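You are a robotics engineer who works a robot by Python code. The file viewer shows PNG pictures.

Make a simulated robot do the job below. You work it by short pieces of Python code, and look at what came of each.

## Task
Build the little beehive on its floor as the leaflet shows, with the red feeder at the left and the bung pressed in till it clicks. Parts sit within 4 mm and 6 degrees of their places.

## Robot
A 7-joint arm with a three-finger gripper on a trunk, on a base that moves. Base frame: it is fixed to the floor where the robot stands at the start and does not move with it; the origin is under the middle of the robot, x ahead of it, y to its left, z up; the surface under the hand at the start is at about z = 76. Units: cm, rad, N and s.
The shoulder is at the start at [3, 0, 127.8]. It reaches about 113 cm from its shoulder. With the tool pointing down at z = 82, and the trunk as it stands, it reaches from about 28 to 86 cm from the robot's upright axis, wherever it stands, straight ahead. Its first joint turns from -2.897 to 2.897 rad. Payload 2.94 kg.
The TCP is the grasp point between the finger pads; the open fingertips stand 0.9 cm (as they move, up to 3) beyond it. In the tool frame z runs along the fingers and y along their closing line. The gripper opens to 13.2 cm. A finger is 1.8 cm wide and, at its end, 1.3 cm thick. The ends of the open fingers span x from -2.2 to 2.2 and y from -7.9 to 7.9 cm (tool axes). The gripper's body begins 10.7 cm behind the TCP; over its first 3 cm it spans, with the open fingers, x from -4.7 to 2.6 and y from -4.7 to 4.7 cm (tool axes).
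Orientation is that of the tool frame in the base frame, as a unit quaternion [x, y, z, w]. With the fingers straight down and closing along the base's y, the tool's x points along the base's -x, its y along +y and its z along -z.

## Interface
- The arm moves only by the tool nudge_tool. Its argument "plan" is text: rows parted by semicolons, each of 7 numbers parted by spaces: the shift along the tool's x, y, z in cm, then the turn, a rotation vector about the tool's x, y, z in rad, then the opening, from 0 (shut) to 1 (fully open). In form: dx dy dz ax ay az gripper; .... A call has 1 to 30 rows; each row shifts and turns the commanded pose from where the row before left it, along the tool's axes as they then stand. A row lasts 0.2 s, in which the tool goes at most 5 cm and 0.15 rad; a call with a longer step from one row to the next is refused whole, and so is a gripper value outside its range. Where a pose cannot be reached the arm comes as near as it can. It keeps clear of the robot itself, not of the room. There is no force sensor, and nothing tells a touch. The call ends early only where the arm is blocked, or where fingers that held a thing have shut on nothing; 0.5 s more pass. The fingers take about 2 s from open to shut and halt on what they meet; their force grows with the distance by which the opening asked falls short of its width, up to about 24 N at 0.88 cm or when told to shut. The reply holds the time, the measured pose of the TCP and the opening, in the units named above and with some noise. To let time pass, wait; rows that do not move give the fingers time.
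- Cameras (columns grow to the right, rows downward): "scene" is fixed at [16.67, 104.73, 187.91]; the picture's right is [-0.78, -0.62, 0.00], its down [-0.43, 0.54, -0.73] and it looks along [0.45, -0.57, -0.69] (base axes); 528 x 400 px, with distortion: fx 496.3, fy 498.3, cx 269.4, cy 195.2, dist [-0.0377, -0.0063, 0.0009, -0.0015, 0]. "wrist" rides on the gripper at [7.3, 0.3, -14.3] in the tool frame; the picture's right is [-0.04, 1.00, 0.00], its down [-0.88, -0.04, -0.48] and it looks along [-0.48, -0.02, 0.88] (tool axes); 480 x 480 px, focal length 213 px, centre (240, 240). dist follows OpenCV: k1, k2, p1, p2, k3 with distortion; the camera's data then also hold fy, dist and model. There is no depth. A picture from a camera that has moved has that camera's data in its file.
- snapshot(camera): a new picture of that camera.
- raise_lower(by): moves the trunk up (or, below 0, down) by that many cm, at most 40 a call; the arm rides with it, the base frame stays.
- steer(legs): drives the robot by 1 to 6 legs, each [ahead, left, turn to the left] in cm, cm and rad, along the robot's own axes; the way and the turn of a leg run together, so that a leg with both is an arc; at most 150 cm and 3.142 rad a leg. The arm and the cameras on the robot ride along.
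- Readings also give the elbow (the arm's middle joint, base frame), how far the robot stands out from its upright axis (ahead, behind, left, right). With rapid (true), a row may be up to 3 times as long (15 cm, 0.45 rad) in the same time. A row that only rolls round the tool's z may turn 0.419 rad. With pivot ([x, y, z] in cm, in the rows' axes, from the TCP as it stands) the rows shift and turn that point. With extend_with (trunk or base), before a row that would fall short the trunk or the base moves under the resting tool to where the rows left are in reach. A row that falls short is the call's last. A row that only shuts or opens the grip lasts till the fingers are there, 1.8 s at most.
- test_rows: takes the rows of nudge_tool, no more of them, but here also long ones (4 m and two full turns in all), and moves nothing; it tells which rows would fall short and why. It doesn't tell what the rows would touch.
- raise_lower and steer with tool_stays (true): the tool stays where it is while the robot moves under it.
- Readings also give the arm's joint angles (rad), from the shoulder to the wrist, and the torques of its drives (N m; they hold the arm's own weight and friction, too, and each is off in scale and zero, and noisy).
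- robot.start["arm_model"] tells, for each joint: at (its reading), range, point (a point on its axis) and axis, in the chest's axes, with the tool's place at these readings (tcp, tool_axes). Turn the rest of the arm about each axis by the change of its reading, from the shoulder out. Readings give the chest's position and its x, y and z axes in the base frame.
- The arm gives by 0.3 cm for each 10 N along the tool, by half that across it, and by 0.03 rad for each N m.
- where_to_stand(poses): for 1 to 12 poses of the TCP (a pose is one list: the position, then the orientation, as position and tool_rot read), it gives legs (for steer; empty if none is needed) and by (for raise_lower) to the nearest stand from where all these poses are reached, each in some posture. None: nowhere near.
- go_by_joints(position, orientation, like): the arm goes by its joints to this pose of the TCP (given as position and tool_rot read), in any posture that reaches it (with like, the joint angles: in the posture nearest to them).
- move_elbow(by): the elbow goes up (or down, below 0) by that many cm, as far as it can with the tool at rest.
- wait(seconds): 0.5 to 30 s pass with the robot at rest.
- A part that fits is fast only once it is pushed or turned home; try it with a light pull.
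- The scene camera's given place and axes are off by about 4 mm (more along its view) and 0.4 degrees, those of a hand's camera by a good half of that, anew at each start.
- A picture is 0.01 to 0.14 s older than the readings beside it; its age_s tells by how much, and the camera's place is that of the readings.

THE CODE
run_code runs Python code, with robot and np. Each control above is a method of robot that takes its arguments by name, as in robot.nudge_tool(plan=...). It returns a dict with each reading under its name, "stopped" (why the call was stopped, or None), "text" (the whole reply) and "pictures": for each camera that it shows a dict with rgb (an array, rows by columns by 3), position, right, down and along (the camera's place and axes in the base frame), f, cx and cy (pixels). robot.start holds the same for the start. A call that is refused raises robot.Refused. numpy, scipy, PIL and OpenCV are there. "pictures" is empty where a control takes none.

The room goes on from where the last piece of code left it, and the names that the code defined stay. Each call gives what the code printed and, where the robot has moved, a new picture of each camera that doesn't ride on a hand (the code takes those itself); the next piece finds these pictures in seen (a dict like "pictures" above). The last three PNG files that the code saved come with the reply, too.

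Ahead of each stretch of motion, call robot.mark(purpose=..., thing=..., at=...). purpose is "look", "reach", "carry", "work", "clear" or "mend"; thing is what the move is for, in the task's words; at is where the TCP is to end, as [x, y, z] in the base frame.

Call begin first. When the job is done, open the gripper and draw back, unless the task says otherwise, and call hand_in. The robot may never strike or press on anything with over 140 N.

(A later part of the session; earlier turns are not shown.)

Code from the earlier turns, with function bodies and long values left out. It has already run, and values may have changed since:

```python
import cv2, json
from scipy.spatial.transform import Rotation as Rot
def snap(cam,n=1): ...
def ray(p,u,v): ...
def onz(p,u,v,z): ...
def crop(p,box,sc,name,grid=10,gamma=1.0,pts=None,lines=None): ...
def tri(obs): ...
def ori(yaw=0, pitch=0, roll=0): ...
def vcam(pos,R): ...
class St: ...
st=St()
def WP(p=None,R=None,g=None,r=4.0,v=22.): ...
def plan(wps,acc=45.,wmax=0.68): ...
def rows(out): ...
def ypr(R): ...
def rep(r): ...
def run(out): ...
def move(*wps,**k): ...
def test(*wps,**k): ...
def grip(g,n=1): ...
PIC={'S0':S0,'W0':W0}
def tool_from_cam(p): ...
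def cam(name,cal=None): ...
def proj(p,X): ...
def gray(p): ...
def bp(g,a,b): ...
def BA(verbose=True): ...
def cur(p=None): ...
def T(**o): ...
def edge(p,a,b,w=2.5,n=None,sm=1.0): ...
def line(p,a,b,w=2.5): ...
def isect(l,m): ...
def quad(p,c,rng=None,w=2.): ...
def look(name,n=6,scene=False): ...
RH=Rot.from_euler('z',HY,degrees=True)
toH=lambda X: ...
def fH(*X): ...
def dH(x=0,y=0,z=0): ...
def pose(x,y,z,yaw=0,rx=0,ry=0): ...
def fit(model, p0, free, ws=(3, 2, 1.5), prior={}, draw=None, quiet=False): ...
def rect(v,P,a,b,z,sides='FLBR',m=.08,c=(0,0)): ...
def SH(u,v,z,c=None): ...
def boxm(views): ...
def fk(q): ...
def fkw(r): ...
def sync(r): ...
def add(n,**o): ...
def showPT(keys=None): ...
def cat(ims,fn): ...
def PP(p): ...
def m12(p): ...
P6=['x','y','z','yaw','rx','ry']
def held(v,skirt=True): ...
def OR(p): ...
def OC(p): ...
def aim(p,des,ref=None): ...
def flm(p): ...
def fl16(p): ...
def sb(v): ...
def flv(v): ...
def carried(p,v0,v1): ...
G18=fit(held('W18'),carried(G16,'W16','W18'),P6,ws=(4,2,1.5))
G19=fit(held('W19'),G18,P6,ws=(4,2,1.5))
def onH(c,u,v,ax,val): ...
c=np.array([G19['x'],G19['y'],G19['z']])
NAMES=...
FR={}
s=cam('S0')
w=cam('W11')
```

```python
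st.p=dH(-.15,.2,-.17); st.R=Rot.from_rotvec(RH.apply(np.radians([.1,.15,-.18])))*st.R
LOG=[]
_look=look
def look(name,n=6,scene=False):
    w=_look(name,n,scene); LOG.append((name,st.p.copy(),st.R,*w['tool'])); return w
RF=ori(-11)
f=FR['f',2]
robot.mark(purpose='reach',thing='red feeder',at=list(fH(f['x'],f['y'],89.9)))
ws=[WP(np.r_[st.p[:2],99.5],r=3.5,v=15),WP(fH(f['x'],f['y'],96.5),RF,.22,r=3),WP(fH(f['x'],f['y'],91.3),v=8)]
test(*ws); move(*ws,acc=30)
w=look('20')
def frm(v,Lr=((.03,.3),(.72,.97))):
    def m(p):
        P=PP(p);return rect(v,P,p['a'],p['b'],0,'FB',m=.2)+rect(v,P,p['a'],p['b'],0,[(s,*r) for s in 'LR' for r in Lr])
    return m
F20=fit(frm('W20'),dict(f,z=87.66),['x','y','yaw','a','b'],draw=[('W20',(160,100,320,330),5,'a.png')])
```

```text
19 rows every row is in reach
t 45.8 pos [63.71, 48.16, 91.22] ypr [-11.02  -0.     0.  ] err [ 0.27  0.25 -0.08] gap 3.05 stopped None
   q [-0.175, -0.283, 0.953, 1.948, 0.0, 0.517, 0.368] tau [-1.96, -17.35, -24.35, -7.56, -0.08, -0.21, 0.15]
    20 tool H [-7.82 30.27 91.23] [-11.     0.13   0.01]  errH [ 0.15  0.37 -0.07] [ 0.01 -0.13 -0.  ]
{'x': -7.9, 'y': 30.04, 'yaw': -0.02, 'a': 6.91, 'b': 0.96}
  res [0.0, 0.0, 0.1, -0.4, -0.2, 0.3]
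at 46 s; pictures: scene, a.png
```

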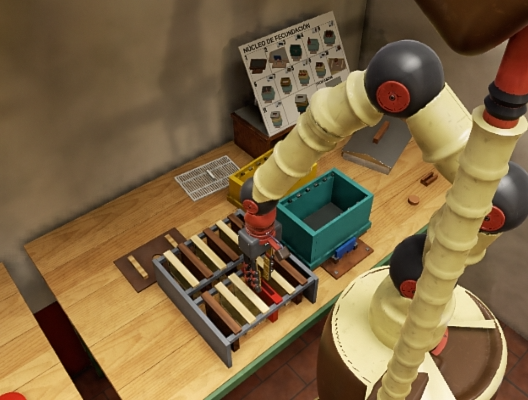

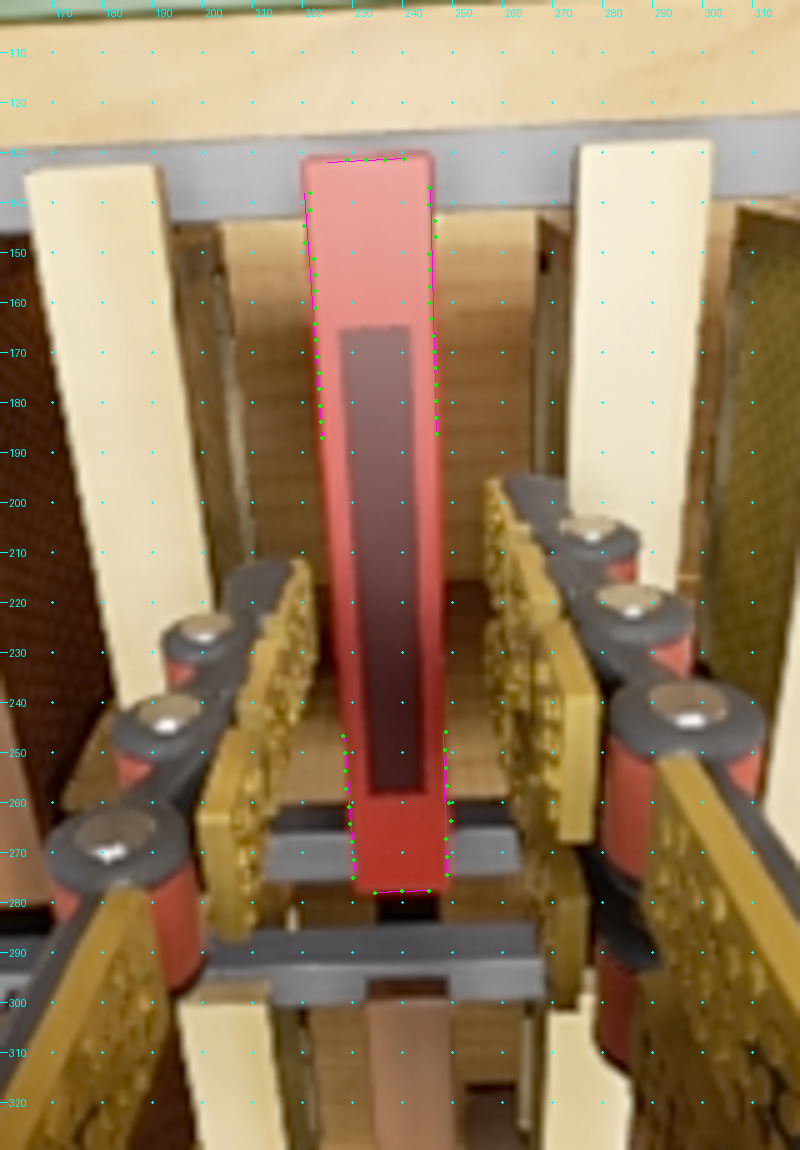

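```python
def tH(v): return toH(cam(v)['tool'][0])
d=np.array([F20['x'],F20['y'],89.9])-tH('W20')
move(WP(dH(d[0],d[1],-.4),r=.3,v=4),WP(dH(*d),v=4),acc=20)
look('21')
grip(0.)
w=look('22')
F22=fit(frm('W22'),F20,['x','y','z','yaw'],draw=[('W22',(160,100,320,330),4,'a.png')])
```

```text
t 47.6 pos [63.25, 47.87, 89.87] ypr [-11.02  -0.     0.  ] err [-0.06  0.16 -0.1 ] gap 3.05 stopped None
   q [-0.168, -0.271, 0.976, 1.95, 0.0, 0.48, 0.358] tau [-1.56, -18.63, -23.73, -7.04, -0.11, -0.29, 0.18]
    21 tool H [-8.21 29.79 89.84] [-10.98   0.06  -0.02]  errH [-0.15  0.12 -0.13] [-0.02 -0.06  0.02]
t 48.5 pos [63.27, 47.9, 89.92] ypr [-11.02  -0.     0.  ] err [-0.04  0.19 -0.05] gap 2.01 stopped None
   q [-0.168, -0.271, 0.974, 1.95, -0.002, 0.483, 0.361] tau [-1.84, -18.22, -23.99, -6.8, -0.02, -0.2, 0.1]
    22 tool H [-8.2  29.86 89.87] [-11.05   0.06  -0.03]  errH [-0.15  0.19 -0.1 ] [-0.03 -0.06 -0.05]
{'x': -8.01, 'y': 29.84, 'z': 87.64, 'yaw': 0.14}
  res [-0.1, 0.1, 0.2, -0.2, -0.2, 0.2]
at 49 s; pictures: scene, a.png
```

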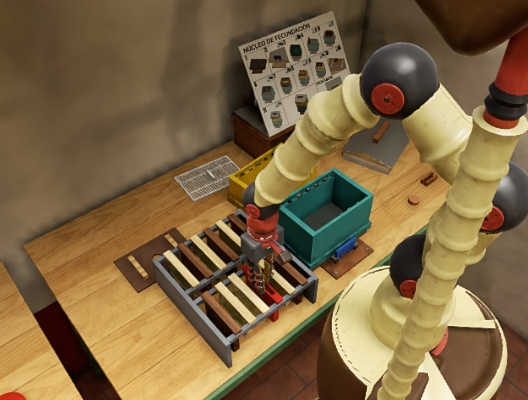

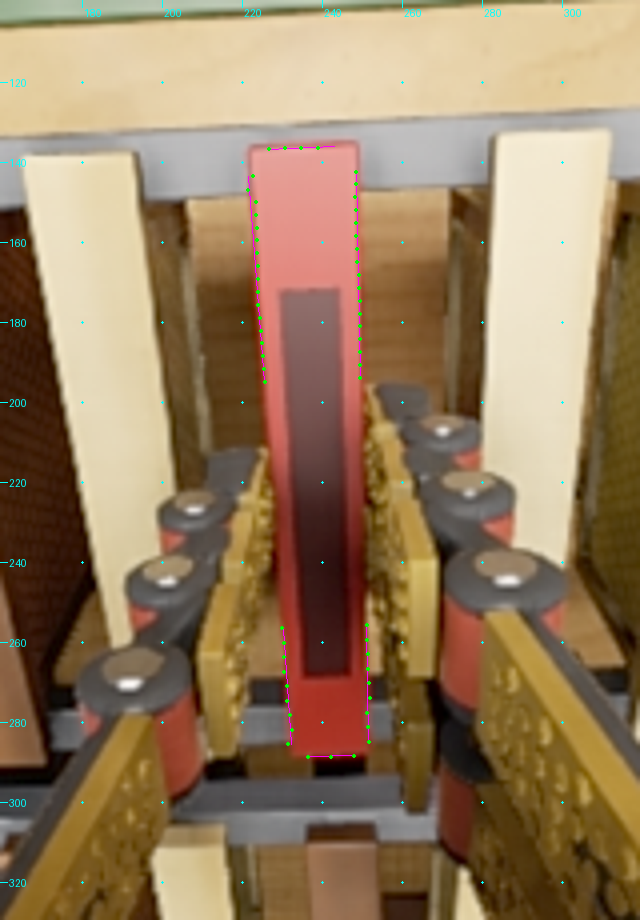

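```python
BOX=dict(G19,a=7.87,ai=6.4,bi=10.52)
def slot(i,z,B=None): 
    B=B or BOX; c=toH(pose(B['x'],B['y'],0,B['yaw'])([0,8.8-3.52*i,0])); return dict(x=c[0],y=c[1],z=z,yaw=B['yaw'])
t,R=aim(F22,slot(0,103.0),cam('W22')['tool'])
robot.mark(purpose='carry',thing='red feeder',at=[t[0],t[1],94.9])
ws=[WP(np.r_[st.p[:2],108.5],r=6,v=16),WP(np.r_[t[:2],108.5],R,r=3,v=18),WP(t,v=8)]
move(*ws,acc=30)
w=look('23',scene=True)
F23=fit(frm('W23'),carried(F22,'W22','W23'),['x','y','z','yaw','ry'],draw=[('W23',(60,80,340,330),4,'a.png')]); print(carried(F22,'W22','W23'))
def rim(v,inner,outer):
    def m(p):
        P=PP(p);return rect(v,P,p['a']-.8,p['bi'],0,inner)+rect(v,P,p['a'],p['b'],0,outer)
    return m
B23=fit(rim('W23',[('F',.05,.75),('B',.05,.6),'R'],[('F',.05,.75),('B',.05,.6),'R',('L',.03,.25)]),BOX,['x','y','z','yaw'],draw=[('W23',(60,80,340,330),4,'c.png')])
P=PP(dict(F23,rx=0,ry=0))
crop(cam('S23'),(260,130,385,270),7,'b.png',gamma=.7,pts=[P([x,1,z]) for x,z in((-6.9,0),(6.9,0),(-5.8,-10.2),(5.8,-10.2))]);
```

```text
t 52.5 pos [67.16, 25.95, 105.13] ypr [-11.02  -0.     0.  ] err [-0.04  0.14 -0.1 ] gap 2.01 stopped None
   q [0.398, -0.274, 0.705, 1.84, 0.003, 0.866, -0.208] tau [-1.72, -19.74, -25.66, -10.3, -0.15, -0.2, 0.14]
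    23 tool H [ -0.14   8.95 105.14] [-11.08   0.08  -0.03]  errH [-0.08  0.03 -0.08] [ 0.   -0.01  0.12]
{'x': -0.07, 'y': 8.96, 'z': 102.97, 'yaw': -0.14, 'ry': -0.2}
  res [-0.1, -0.1, -0.0, 0.1, -0.1, 0.1]
{'x': np.float64(0.05174862219723843), 'y': np.float64(8.931313960222074), 'z': np.float64(102.91858344555104), 'yaw': np.float64(0.11029583388717625), 'a': np.float64(6.908883947541869), 'b': np.float64(0.958590437787397), 'ry': np.float64(-0.011686981921934085), 'rx': np.float64(0.00017927810121125764)}
{'x': 0.08, 'y': 0.07, 'z': 91.66, 'yaw': -0.1}
  res [-0.1, -0.1, -0.0, 0.1, 0.2, -0.0, -0.0]
at 53 s; pictures: scene, a.png, c.png, b.png
```

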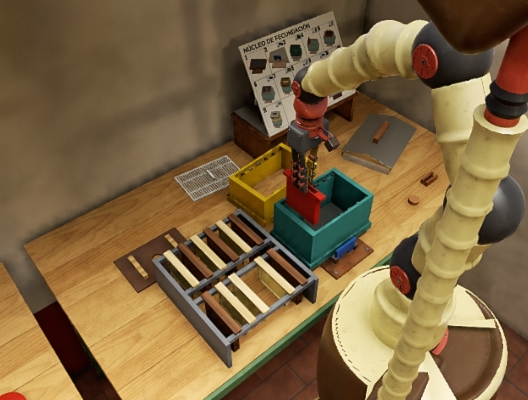

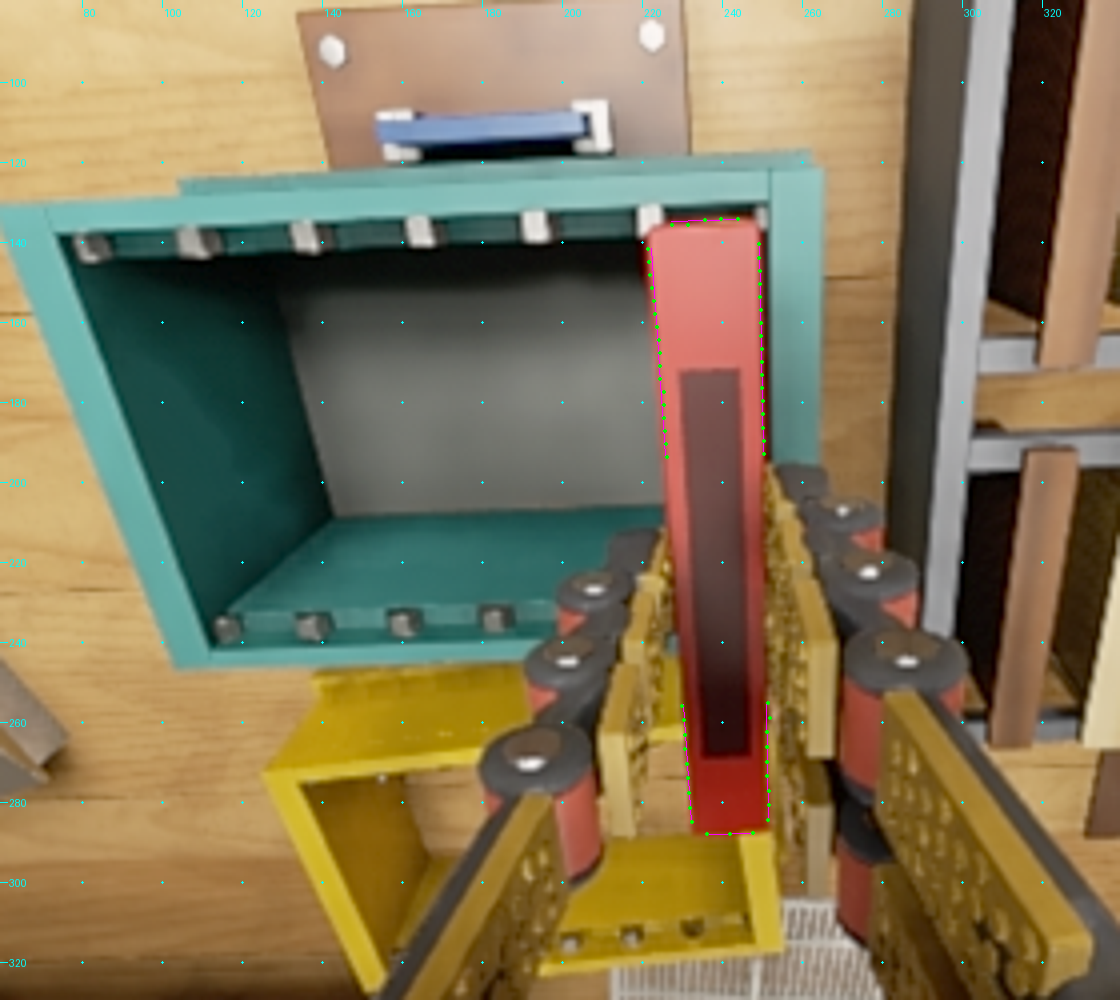

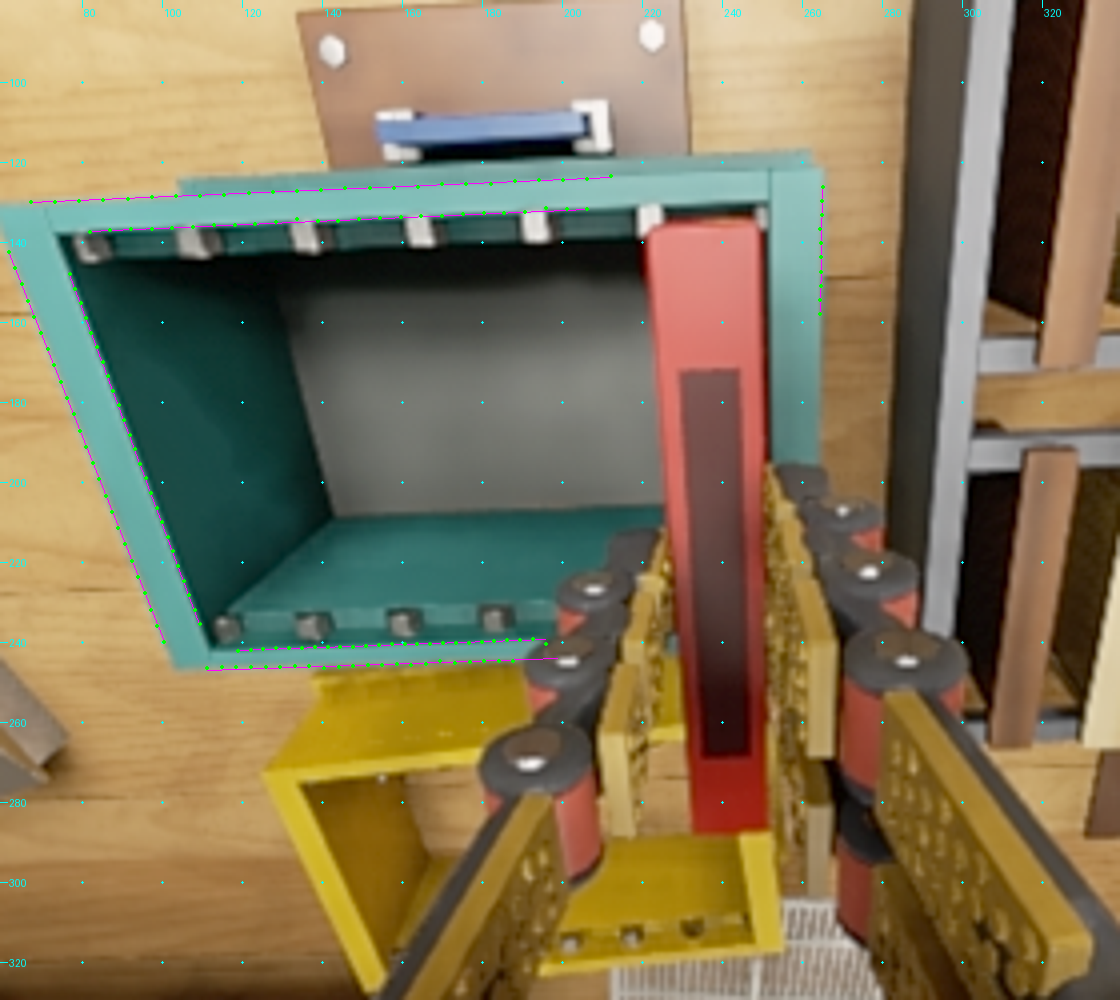

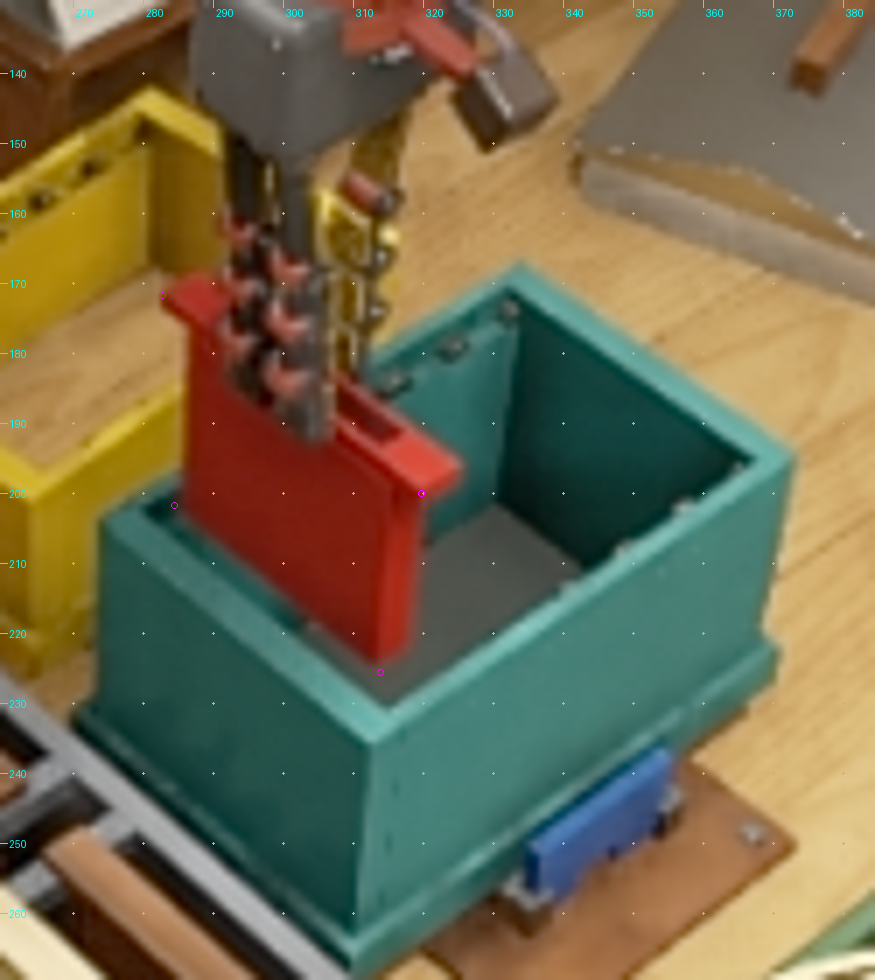

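```python
BOX.update(x=.11,y=.08,z=91.76,yaw=-.05)
s_=slot(0,92.95,B23)
move(WP(dH(s_['x']-0.0,s_['y']-F23['y'],92.95-F23['z']),v=10),acc=20)
w=look('24',scene=True)
F24=fit(frm('W24'),carried(F23,'W23','W24'),['x','y','z','yaw','ry'])
B24=fit(rim('W24',[('F',.3,.8),('B',.05,.7),('L',.05,.3)],[('F',.3,.95),('B',.05,.7),('L',.03,.25),('R',.6,.95)]),BOX,['x','y','z','yaw'],draw=[('W24',(0,80,340,330),4,'c.png')]); print(slot(0,0,B24))
crop(w,(195,115,285,165),12,'a.png',gamma=.7,grid=5);
```

```text
t 54.4 pos [67.24, 25.69, 95.3] ypr [-11.02  -0.     0.  ] err [-0.03 -0.    0.09] gap 2.01 stopped None
   q [0.401, -0.168, 0.824, 1.838, 0.003, 0.642, -0.213] tau [-1.27, -23.35, -26.32, -8.61, 0.01, -0.33, -0.01]
    24 tool H [-0.06  8.88 95.23] [-11.05   0.01  -0.02]  errH [-0.1   0.06  0.03] [0.01 0.06 0.15]
{'x': -0.17, 'y': 8.89, 'z': 93.28, 'yaw': 0.06, 'ry': -0.15}
  res [-0.0, -0.0, 0.0, -0.1, -0.1, 0.6]
{'x': 0.03, 'y': 0.19, 'z': 91.79, 'yaw': -0.12}
  res [-0.1, -0.0, -0.1, 0.1, -0.0, 0.1, 0.1]
{'x': np.float64(0.04479970120025207), 'y': np.float64(8.98597011799573), 'z': 0, 'yaw': np.float64(-0.12266125971507448)}
at 54 s; pictures: scene, c.png, a.png
```

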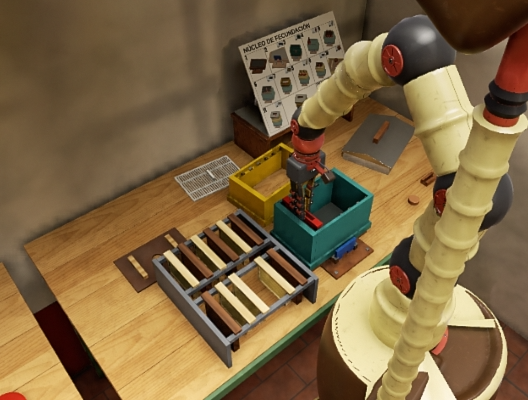

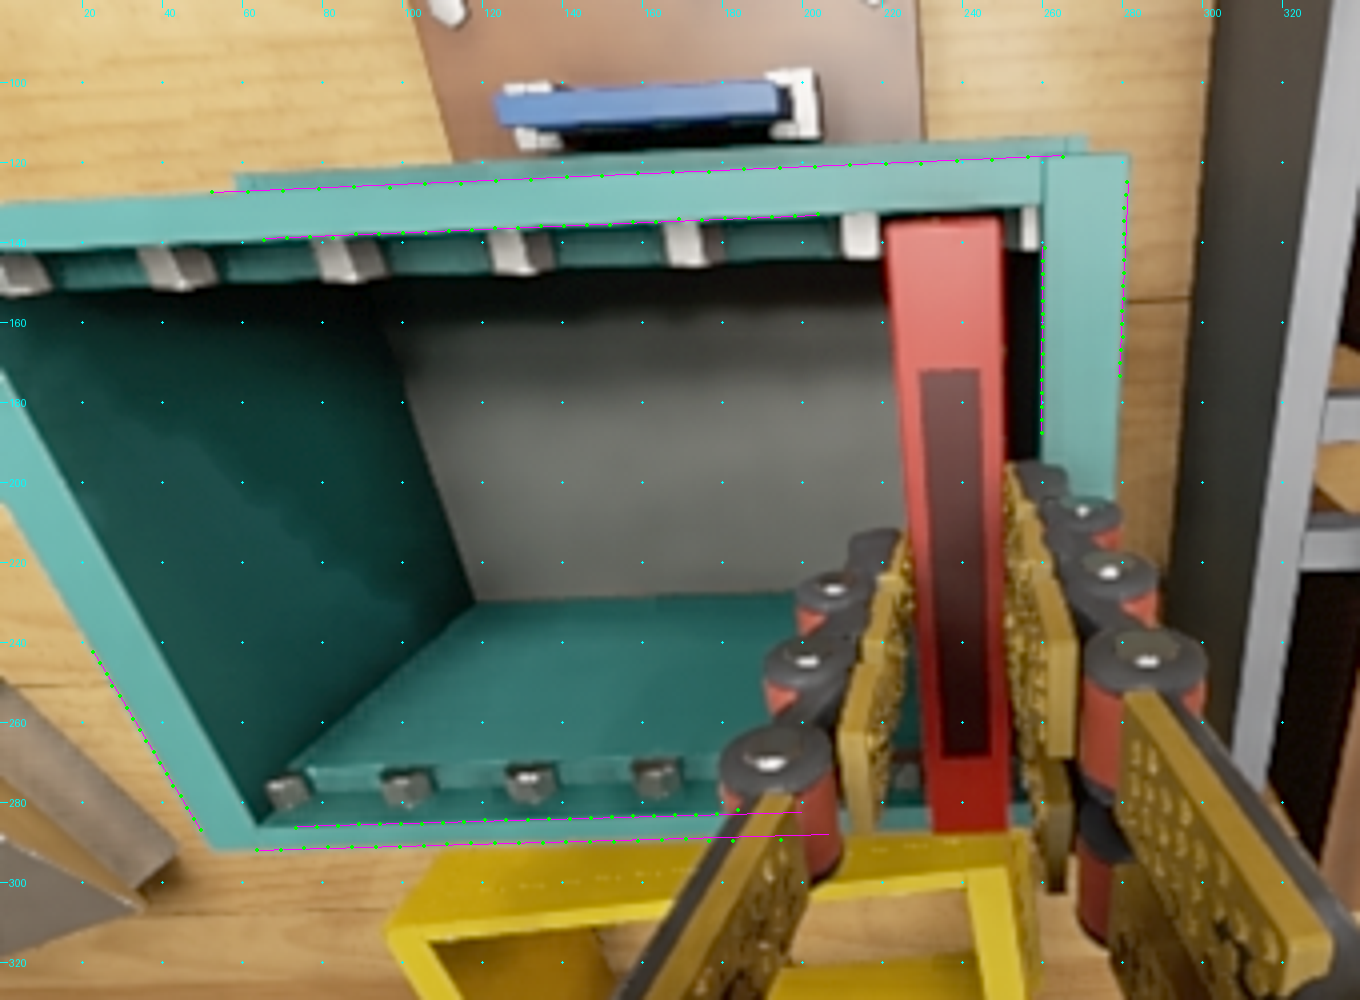

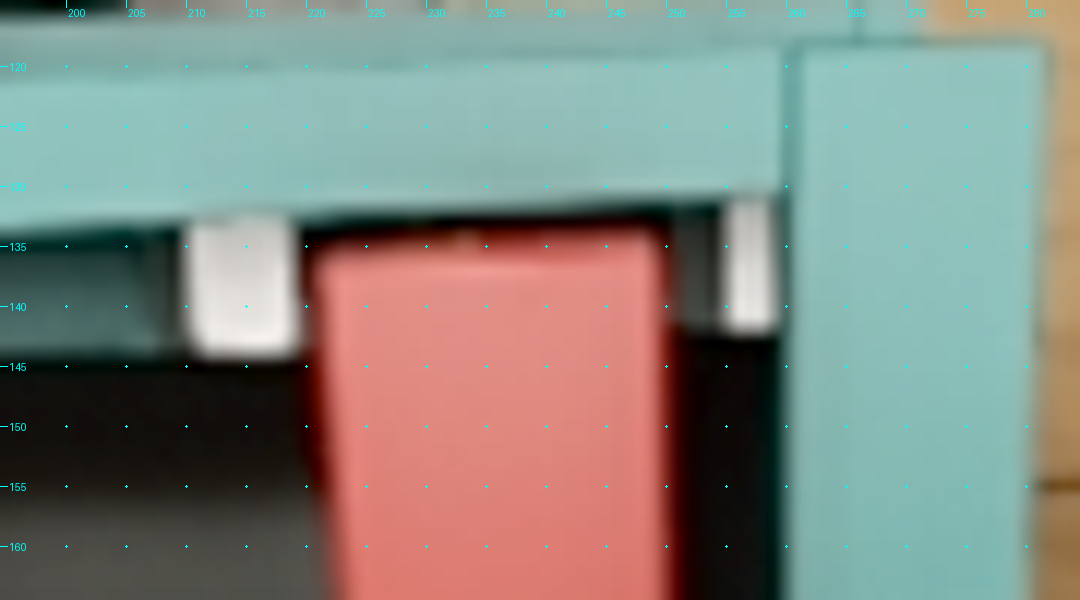

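```python
move(WP(dH(.04,.1,-.42),v=2),acc=10)
w=look('25')
a=crop(w,(195,115,285,165),8,'a.png',gamma=.7,grid=5)
```

```text
t 55.1 pos [67.16, 25.79, 94.84] ypr [-11.02  -0.     0.  ] err [-0.17  0.    0.05] gap 2.01 stopped None
   q [0.398, -0.164, 0.829, 1.84, 0.003, 0.632, -0.209] tau [-1.87, -22.64, -26.36, -8.41, -0.17, -0.21, 0.13]
    25 tool H [-0.16  9.02 94.83] [-11.07   0.09   0.02]  errH [-0.24  0.1   0.05] [ 0.05 -0.03  0.13]
at 55 s; pictures: scene, a.png
```

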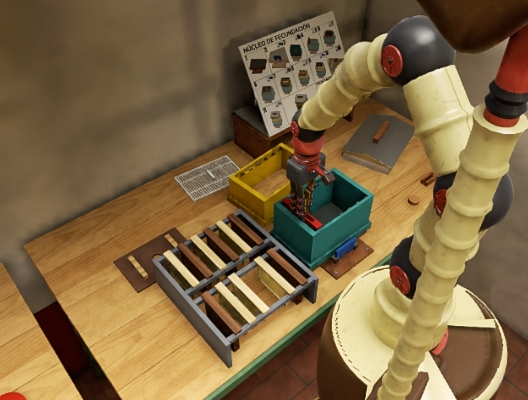

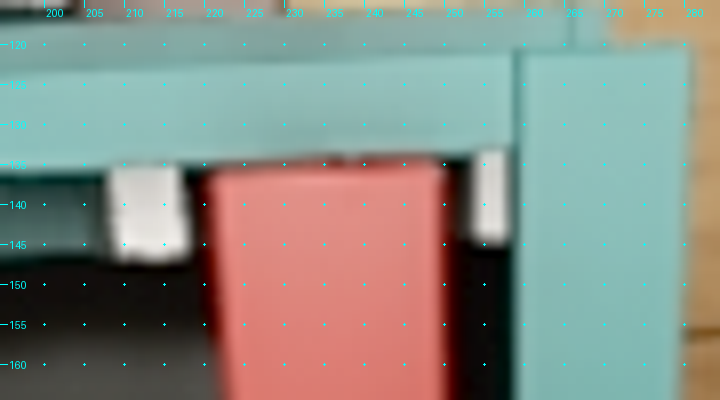

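```python
move(WP(dH(.15,0,-.05),v=2),acc=10)
w=look('26')
a=crop(w,(195,115,285,165),8,'a.png',gamma=.7,grid=5)
```

```text
t 55.6 pos [67.43, 25.73, 94.72] ypr [-11.02  -0.01   0.11] err [-0.05 -0.03 -0.02] gap 2.01 stopped None
   q [0.4, -0.157, 0.829, 1.833, 0.003, 0.635, -0.211] tau [-1.23, -22.94, -27.01, -9.6, 0.04, -0.84, 0.07]
    26 tool H [ 0.12  8.93 94.74] [-11.02  -0.04   0.09]  errH [-0.11  0.01  0.01] [0.12 0.1  0.18]
at 56 s; pictures: scene, a.png
```

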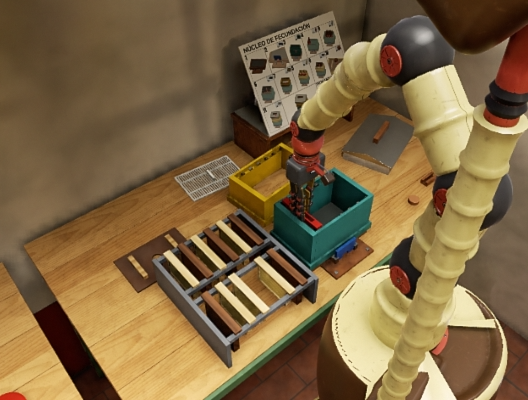

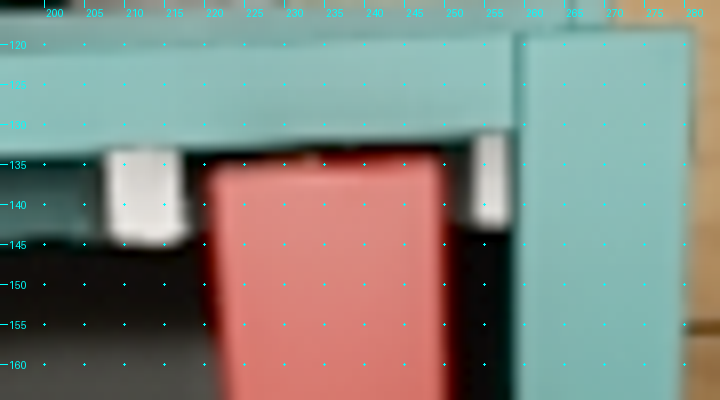

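```python
robot.mark(purpose='clear',thing='red feeder',at=list(dH(0,0,3)))
grip(.22)
w=look('27',scene=True)
F27=fit(frm('W27'),dict(F20,x=.1,y=8.9,z=91.),['x','y','z','yaw'],draw=[('W27',(160,100,320,330),4,'a.png')])
crop(cam('S27'),(260,150,385,270),7,'b.png',gamma=.7);
```

```text
t 56.6 pos [67.48, 25.82, 94.87] ypr [-11.02  -0.01   0.11] err [0.   0.06 0.13] gap 2.89 stopped None
   q [0.398, -0.178, 0.864, 1.805, 0.005, 0.648, -0.209] tau [-1.37, -21.93, -23.92, -7.34, 0.19, -0.18, 0.07]
    27 tool H [ 0.19  9.   94.81] [-11.06  -0.01   0.07]  errH [-0.04  0.07  0.07] [0.1  0.07 0.14]
{'x': -0.04, 'y': 8.98, 'z': 91.4, 'yaw': -0.71}
  res [0.0, -0.1, -0.1, -0.0, -0.0, 0.2]
at 57 s; pictures: scene, a.png, b.png
```

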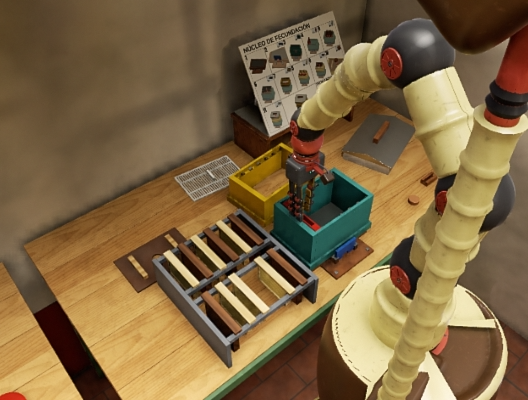

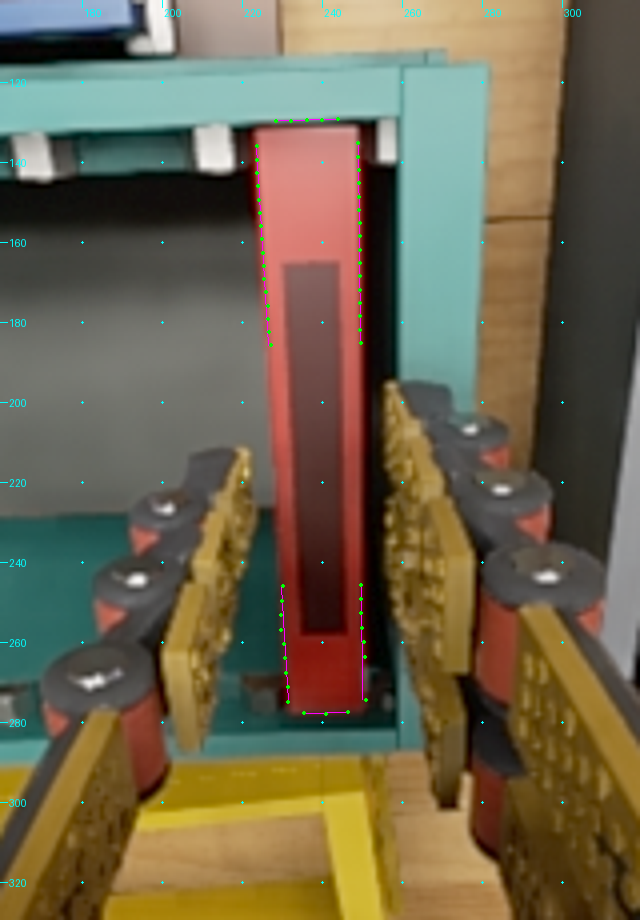

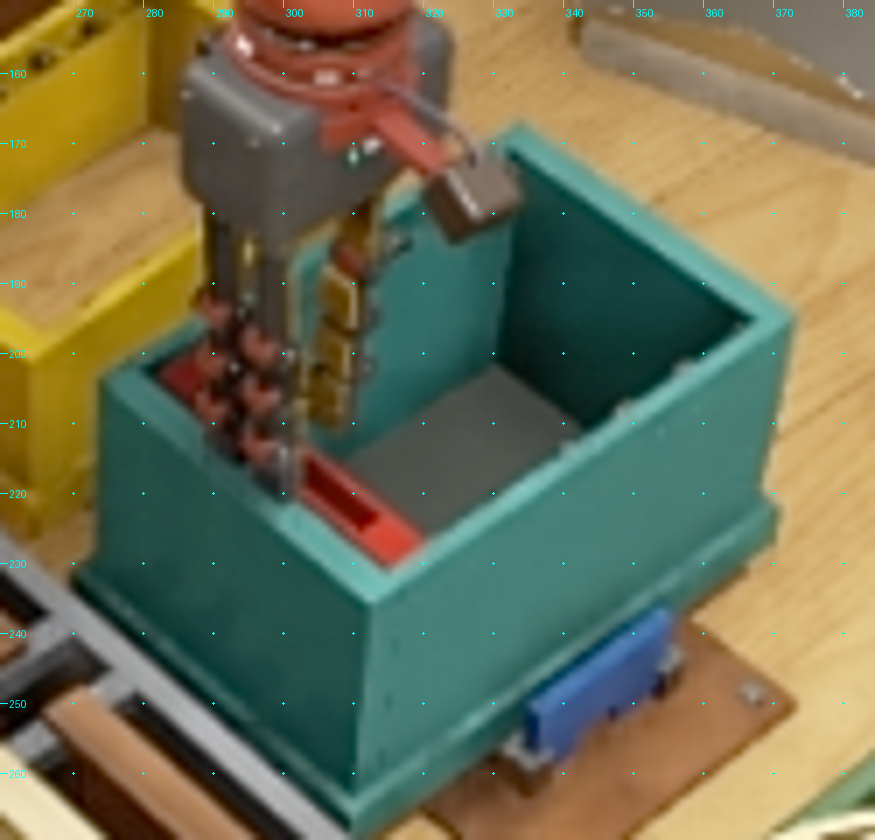

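```python
def drk(v):
    def m(p):
        P=PP(p);return rect(v,P,p['da'],p['db'],0,'FB',m=.25)+rect(v,P,p['da'],p['db'],0,'LR')+rect(v,P,p['a'],p['b'],0,'B',m=.25)
    return m
D20=fit(drk('W20'),dict(F20,da=4.65,db=.6),['x','y','yaw','da','db','a'],ws=(2,1.2))
for v in('W21','W22'): fit(drk(v),D20,['x','y','z','yaw'],ws=(2,1.2))
for v in('W23','W24','W25','W26'): p=fit(drk(v),dict(D20,x=tH(v)[0]+.1,y=tH(v)[1],z=tH(v)[2]-2.2),['x','y','z','yaw'],ws=(2,1.2)); print(tH(v))
fit(drk('W27'),dict(D20,x=.1,y=8.95,z=91.1),['x','y','z','yaw'],ws=(2,1.2))
B27=fit(rim('W27',[('F',.3,.8),('B',.05,.7),('L',.05,.3)],[('F',.3,.95),('B',.05,.7),('L',.03,.25),('R',.6,.95)]),BOX,['x','y','z','yaw'])
cat([crop(cam('W27'),(200,120,270,160),10,'a.png',gamma=.6,grid=5),crop(cam('W27'),(205,250,275,295),10,'a.png',gamma=.5,grid=5)],'a.png')
crop(cam('S23'),(295,180,335,230),16,'b.png',gamma=.7,grid=5);
```

```text
{'x': -7.93, 'y': 30.05, 'yaw': -0.02, 'da': 4.5, 'db': 0.59, 'a': 6.94}
  res [-0.0, -0.0, -0.0, -0.0, -0.0]
{'x': -8.02, 'y': 29.99, 'z': 87.66, 'yaw': 0.08}
  res [-0.0, 0.1, -0.0, -0.0, -0.1]
{'x': -8.03, 'y': 30.21, 'z': 87.65, 'yaw': 0.31}
  res [0.0, -0.0, -0.0, 1.9, 0.0]
{'x': 0.04, 'y': 8.94, 'z': 102.9, 'yaw': -0.01}
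  res [0.0, 0.3, -0.0, 0.0, -0.4]
[ -0.14   8.95 105.14]
{'x': 0.12, 'y': 8.87, 'z': 92.98, 'yaw': 0.03}
  res [0.0, 0.3, -0.1, 0.0, -0.3]
[-0.06  8.88 95.23]
{'x': 0.0, 'y': 9.02, 'z': 92.65, 'yaw': 0.01}
  res [0.0, 0.0, -0.0, -0.0, None]
[-0.16  9.02 94.83]
{'x': 0.29, 'y': 8.92, 'z': 92.48, 'yaw': 0.05}
  res [0.0, 0.3, -0.1, 0.0, -0.4]
[ 0.12  8.93 94.74]
{'x': 0.1, 'y': 8.97, 'z': 91.16, 'yaw': -0.58}
  res [-0.0, -0.1, 0.0, -0.0, 0.1]
{'x': 0.13, 'y': 0.22, 'z': 91.75, 'yaw': -0.17}
  res [-0.1, 0.0, -0.1, 0.1, -0.0, 0.0, -0.0]
at 57 s; pictures: a.png, b.png
```

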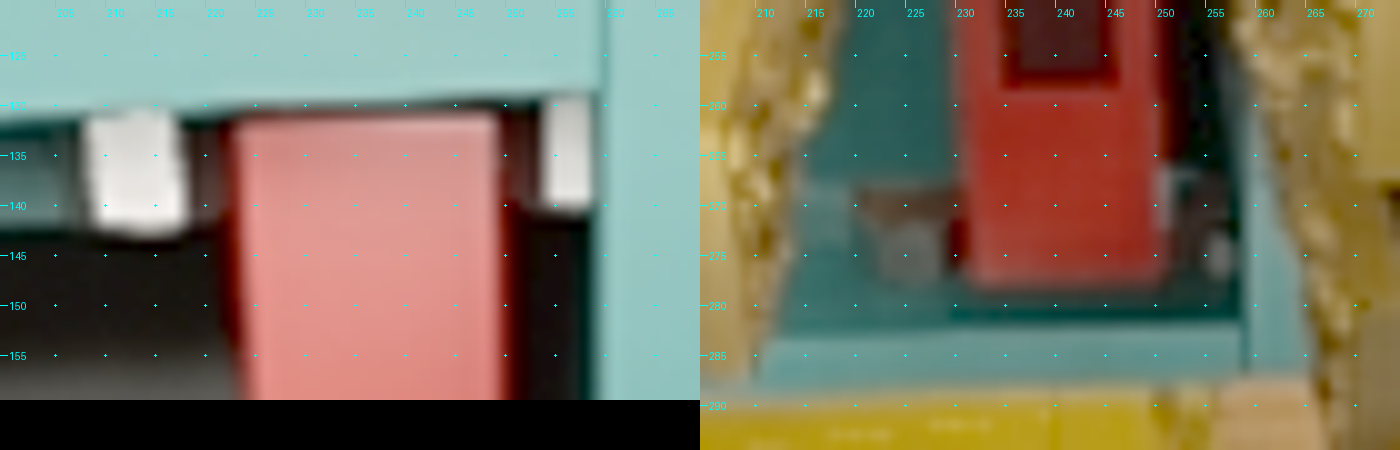

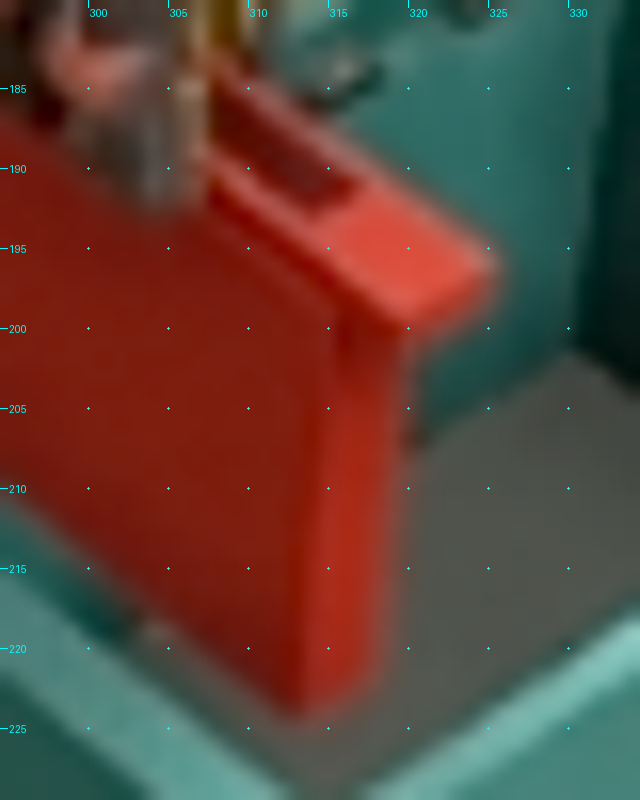

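```python
N=[27]
def nl(scene=False,n=5):
    N[0]+=1; look(str(N[0]),n,scene); return 'W%d'%N[0]
def rep(r):
    st.last=r; print('t',r['time'],'gap',r['finger_gap'],'stopped',r['stopped'],'tau',r['joint torques'])
TH={'d':'dark brood frame','p':'pale super frame'}
S=St(); EB=np.array([-.08,.1,-.05])
def pick(key,depth=.68,pre=None):
    f=dict(FR[key],z=87.66,a=6.95,b=1.0); S.key=key; S.kind=NAMES[key]; zg=87.66+2.95-depth
    robot.mark(purpose='reach',thing=TH[S.kind],at=list(fH(f['x'],f['y'],zg)))
    zc=BOX['z']+5.8; xy=np.array([f['x'],f['y']])-EB[:2]
    ws=(pre or [WP(np.r_[st.p[:2],zc],r=2,v=12)])+[WP(fH(*xy,zc),RF,.225,r=4.5),WP(fH(*xy,91.3),v=8)]
    move(*ws,acc=30); v=nl()
    F=fit(frm(v),f,['x','y','yaw'])
    d=np.array([F['x'],F['y'],zg])-tH(v); assert abs(d[:2]).max()<.8
    d=(d+(np.array([F['x'],F['y'],zg])-EB-toH(st.p)))/2
    move(WP(dH(d[0],d[1],-.45),r=.3,v=4),WP(dH(*d),v=4),acc=20)
    grip(0.); S.vg=v=nl(); assert 1.7<st.last['finger_gap']<2.2
    S.F=fit(frm(v),dict(F,y=tH(v)[1]),['x','y','z','yaw'],prior=dict(z=.02)); print('in hand',np.array([S.F[k] for k in 'xyz'])-tH(v))
    S.im=crop(cam(v),(190,110,290,300),3,'g.png',gamma=.7,grid=20)
def bring(i):
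    S.i=i; h=10.2 if S.kind=='d' else 6.6
    t,R=aim(S.F,slot(i,BOX['z']+1.2),cam(S.vg)['tool']); t=t-RH.apply(EB); R=ori(ypr(R)[0])
    robot.mark(purpose='carry',thing=TH[S.kind],at=[t[0],t[1],t[2]-(.4 if i in(0,5) else 1.1)])
    zc=BOX['z']+h+2.3+4.2
    move(WP(np.r_[st.p[:2],zc],r=5 if S.key[1]<2 else 7,v=18),WP(np.r_[t[:2],zc],R,r=3.2,v=20),WP(t+[0,0,1],v=13,r=0),WP(t,v=3),acc=32)
    check()
def check():
    v=S.v=nl(); c=cam(v); i=S.i; Fp=carried(S.F,S.vg,v)
    def fm(p):
        P=PP(p);return rect(v,P,p['a'],p['b'],0,'B',m=.2)+rect(v,P,p['a'],p['b'],0,[(s,*r) for s in 'LR' for r in ((.1,.3),(.72,.85))])
    F=fit(fm,Fp,['x','y','yaw'],ws=(2,1.5),quiet=True)
    t=(8.8-3.52*i+10.5)/21; seg=[(a,b) for a,b in((max(.03,t-.55),t-.09),(t+.09,min(.97,t+.55))) if b-a>.05]
    inner=[('F',*s) for s in seg]+[('B',a,b) for a,b in((.03,t-.27),(t+.27,.97)) if b-a>.05]; outer=[('F',*s) for s in seg]
    if i<4: inner+=[('L',.08,.3)];outer+=[('L',.05,.3)]
    if i>1: inner+=[('R',.08,.3)];outer+=[('R',.05,.3)]
    B=S.B=fit(rim(v,inner,outer),BOX,['x','y','z','yaw'],ws=(4,2,1.5),prior=dict(z=.03),quiet=True); s=slot(i,0,B)
    S.d=np.array([s['x']-Fp['x'],s['y']-F['y'],Fp['z']-B['z'],s['yaw']-F['yaw']]); S.tip=tH(v)[2]-2.95-B['z']
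    print('NEED dx,dy; top over rim; dyaw',S.d,'tip over rim %.2f'%S.tip,'slip x %.2f'%(F['x']-Fp['x']),'box',np.array([B[k] for k in('x','y','z','yaw')]))
    cat([crop(c,(195,115,280,165),8,'a.png',gamma=.7,grid=5),crop(c,(150,110,330,300),3,'a.png',gamma=.7,grid=20),S.im],'a.png')
pick(('f',0)); bring(1)
```

```text
t 59.4 gap 2.89 stopped None tau [-1.22, -15.87, -22.75, -7.27, 0.06, -0.24, 0.07]
    28 tool H [-7.84 21.42 91.3 ] [-11.07  -0.04   0.  ]  errH [-0.04 -0.03 -0.  ] [ 0.    0.04 -0.07]
{'x': -8.08, 'y': 21.53, 'yaw': -0.06}
  res [0.0, -0.1, 0.4, -0.0, -0.3, -0.4]
t 60.4 gap 2.89 stopped None tau [-2.09, -18.06, -23.49, -6.16, -0.03, -0.36, 0.1]
t 61.6 gap 2.01 stopped None tau [-1.32, -16.9, -23.49, -6.99, 0.05, -0.14, 0.02]
    29 tool H [-8.12 21.63 89.83] [-11.03  -0.12  -0.03]  errH [-0.1   0.13 -0.13] [-0.03  0.12 -0.03]
{'x': -8.05, 'y': 21.61, 'z': 87.2, 'yaw': 0.29}
  res [-0.1, 0.6, 0.2, 0.1, -0.1, -0.2]
in hand [ 0.07 -0.02 -2.63]
t 66.2 gap 2.01 stopped None tau [-0.92, -23.51, -26.29, -8.19, 0.05, -0.17, 0.08]
    30 tool H [-0.07  5.17 95.56] [-11.6    0.26   0.09]  errH [-0.2  -0.11 -0.08] [ 0.09 -0.26 -0.23]
NEED dx,dy; top over rim; dyaw [-0.02  0.21  1.13  0.55] tip over rim 0.81 slip x 1.63 box [-0.01  0.1  91.8  -0.08]
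at 66 s; pictures: scene, g.png, a.png
```

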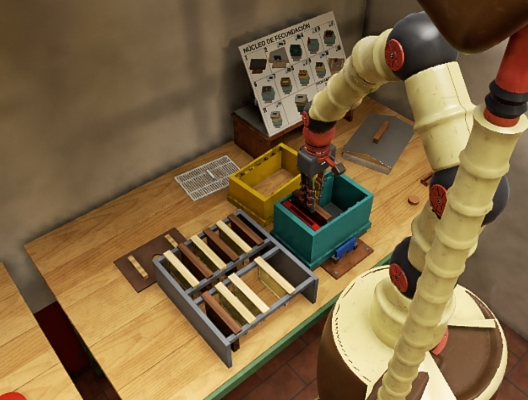

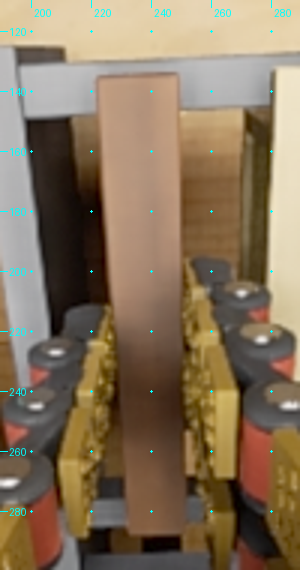

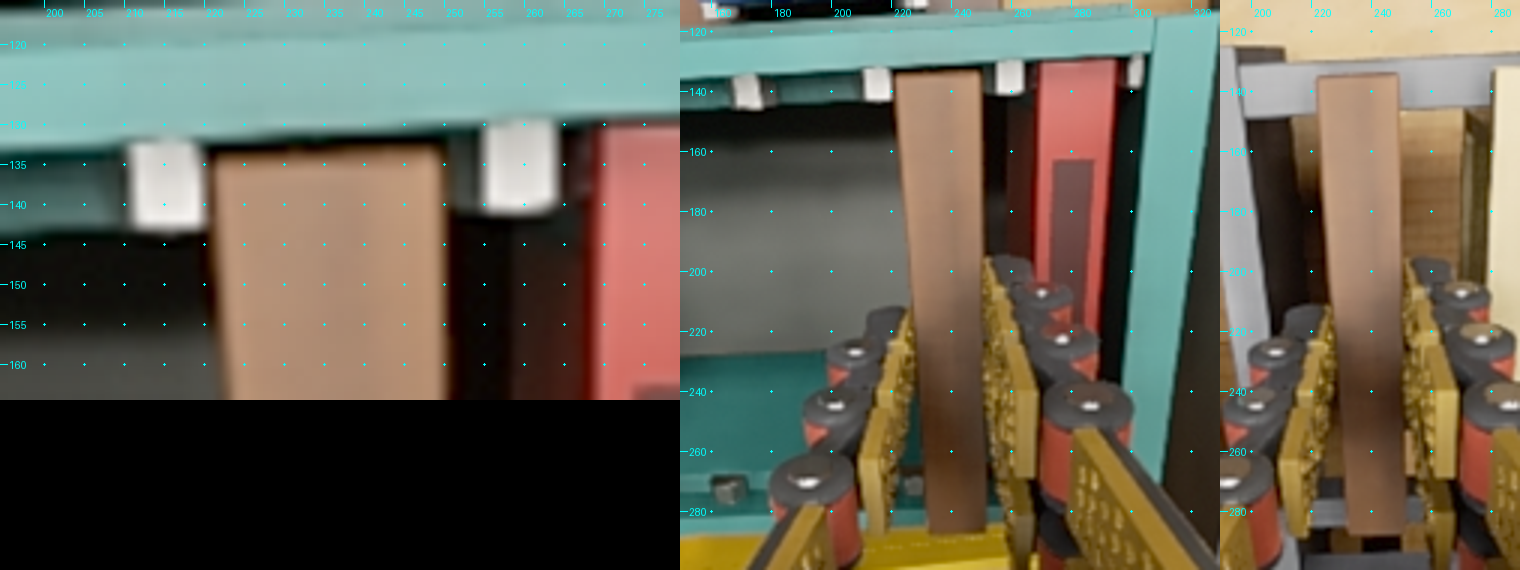

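```python
def frontfit(v,F,w=(2.5,1.5)):
    return fit(lambda p:rect(v,PP(p),p['a'],p['b'],0,'F',m=.15),F,['x'],ws=w,quiet=True)
def inhand(v,x):
    return frontfit(v,dict(x=x,y=tH(v)[1],z=87.66,yaw=ypr(cam(v)['tool'][1])[0]+11,a=6.95,b=1.))
S.F=inhand(S.vg,-8.05); print(S.F)
def gap_px(v):
    g=gray(PIC[v]); vs=np.arange(122,146,.1,dtype=np.float32); us=np.arange(226,246,1,dtype=np.float32)
    U,V=np.meshgrid(us,vs); pr=cv2.remap(g,U,(V-(U-235.5)*.045).astype(np.float32),cv2.INTER_LINEAR).mean(1)
    i=pr[30:-50].argmin()+30; a=np.median(pr[max(0,i-70):i-25]); b=np.median(pr[i+35:i+70])
    return vs[i],(np.clip(1-pr[i-28:i]/a,0,1).sum()+np.clip(1-pr[i:i+28]/b,0,1).sum())*.1
def check():
    v=S.v=nl(); c=cam(v); i=S.i; Fp=carried(S.F,S.vg,v)
    t=(8.8-3.52*i+10.5)/21; seg=[(a,b) for a,b in((max(.03,t-.55),t-.09),(t+.09,min(.97,t+.55))) if b-a>.05]
    inner=[('F',*s) for s in seg]+[('B',a,b) for a,b in((.03,t-.27),(t+.27,.97)) if b-a>.05]; outer=[('F',*s) for s in seg]
    if i<4: inner+=[('L',.08,.3)];outer+=[('L',.05,.3)]
    if i>1: inner+=[('R',.08,.3)];outer+=[('R',.05,.3)]
    B=S.B=fit(rim(v,inner,outer),BOX,['x','y','yaw'],ws=(4,2,1.5),quiet=True); s=slot(i,0,B)
    S.d=np.array([s['x']-Fp['x'],s['y']-Fp['y'],Fp['z']-B['z'],s['yaw']-Fp['yaw']]); S.tip=tH(v)[2]-2.95-B['z']; S.gap=gap_px(v)
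    print('NEED dx,dy; top over rim; dyaw',S.d,'tip over rim %.2f'%S.tip,'gap px',np.array(S.gap),'box',np.array([B[k] for k in('x','y','z','yaw')]))
    cat([crop(c,(195,115,280,165),8,'a.png',gamma=.7,grid=5),crop(c,(150,110,330,300),3,'a.png',gamma=.7,grid=20),S.im],'a.png')
def lower(tip,dx=None,dy=None):
    dx=S.d[0] if dx is None else dx; dy=S.d[1] if dy is None else dy; dz=tip-S.tip
    R=Rot.from_euler('z',S.d[3] if abs(S.d[3])>.2 else 0,degrees=True)*st.R
    if dz<-.4: move(WP(dH(dx,dy,-.15),R,r=.1,v=1.5),WP(dH(dx,dy,dz),v=2.5),acc=10)
    else: move(WP(dH(dx,dy,dz),R,v=1.5),acc=10)
    check()
check(); lower(-.55,dx=0)
```

```text
{'x': np.float64(-8.06995028778221), 'y': np.float64(21.629307775720577), 'z': 87.66, 'yaw': np.float64(-0.030346573366507812), 'a': 6.95, 'b': 1.0}
    31 tool H [-0.07  5.17 95.56] [-11.6    0.26   0.09]  errH [-0.2  -0.11 -0.08] [ 0.09 -0.26 -0.23]
NEED dx,dy; top over rim; dyaw [-0.    0.23  1.63  0.56] tip over rim 0.85 gap px [132.4    3.05] box [-0.01  0.12 91.76 -0.05]
t 67.3 gap 2.01 stopped None tau [-1.48, -24.66, -26.51, -8.0, 0.02, -0.33, 0.09]
    32 tool H [ 0.02  5.55 94.23] [-11.05   0.25   0.2 ]  errH [-0.1   0.04 -0.01] [ 0.2  -0.24 -0.23]
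NEED dx,dy; top over rim; dyaw [ 0.   -0.11  0.3   0.05] tip over rim -0.48 gap px [133.     2.52] box [ 0.1   0.17 91.76  0.  ]
at 67 s; pictures: scene, a.png
```

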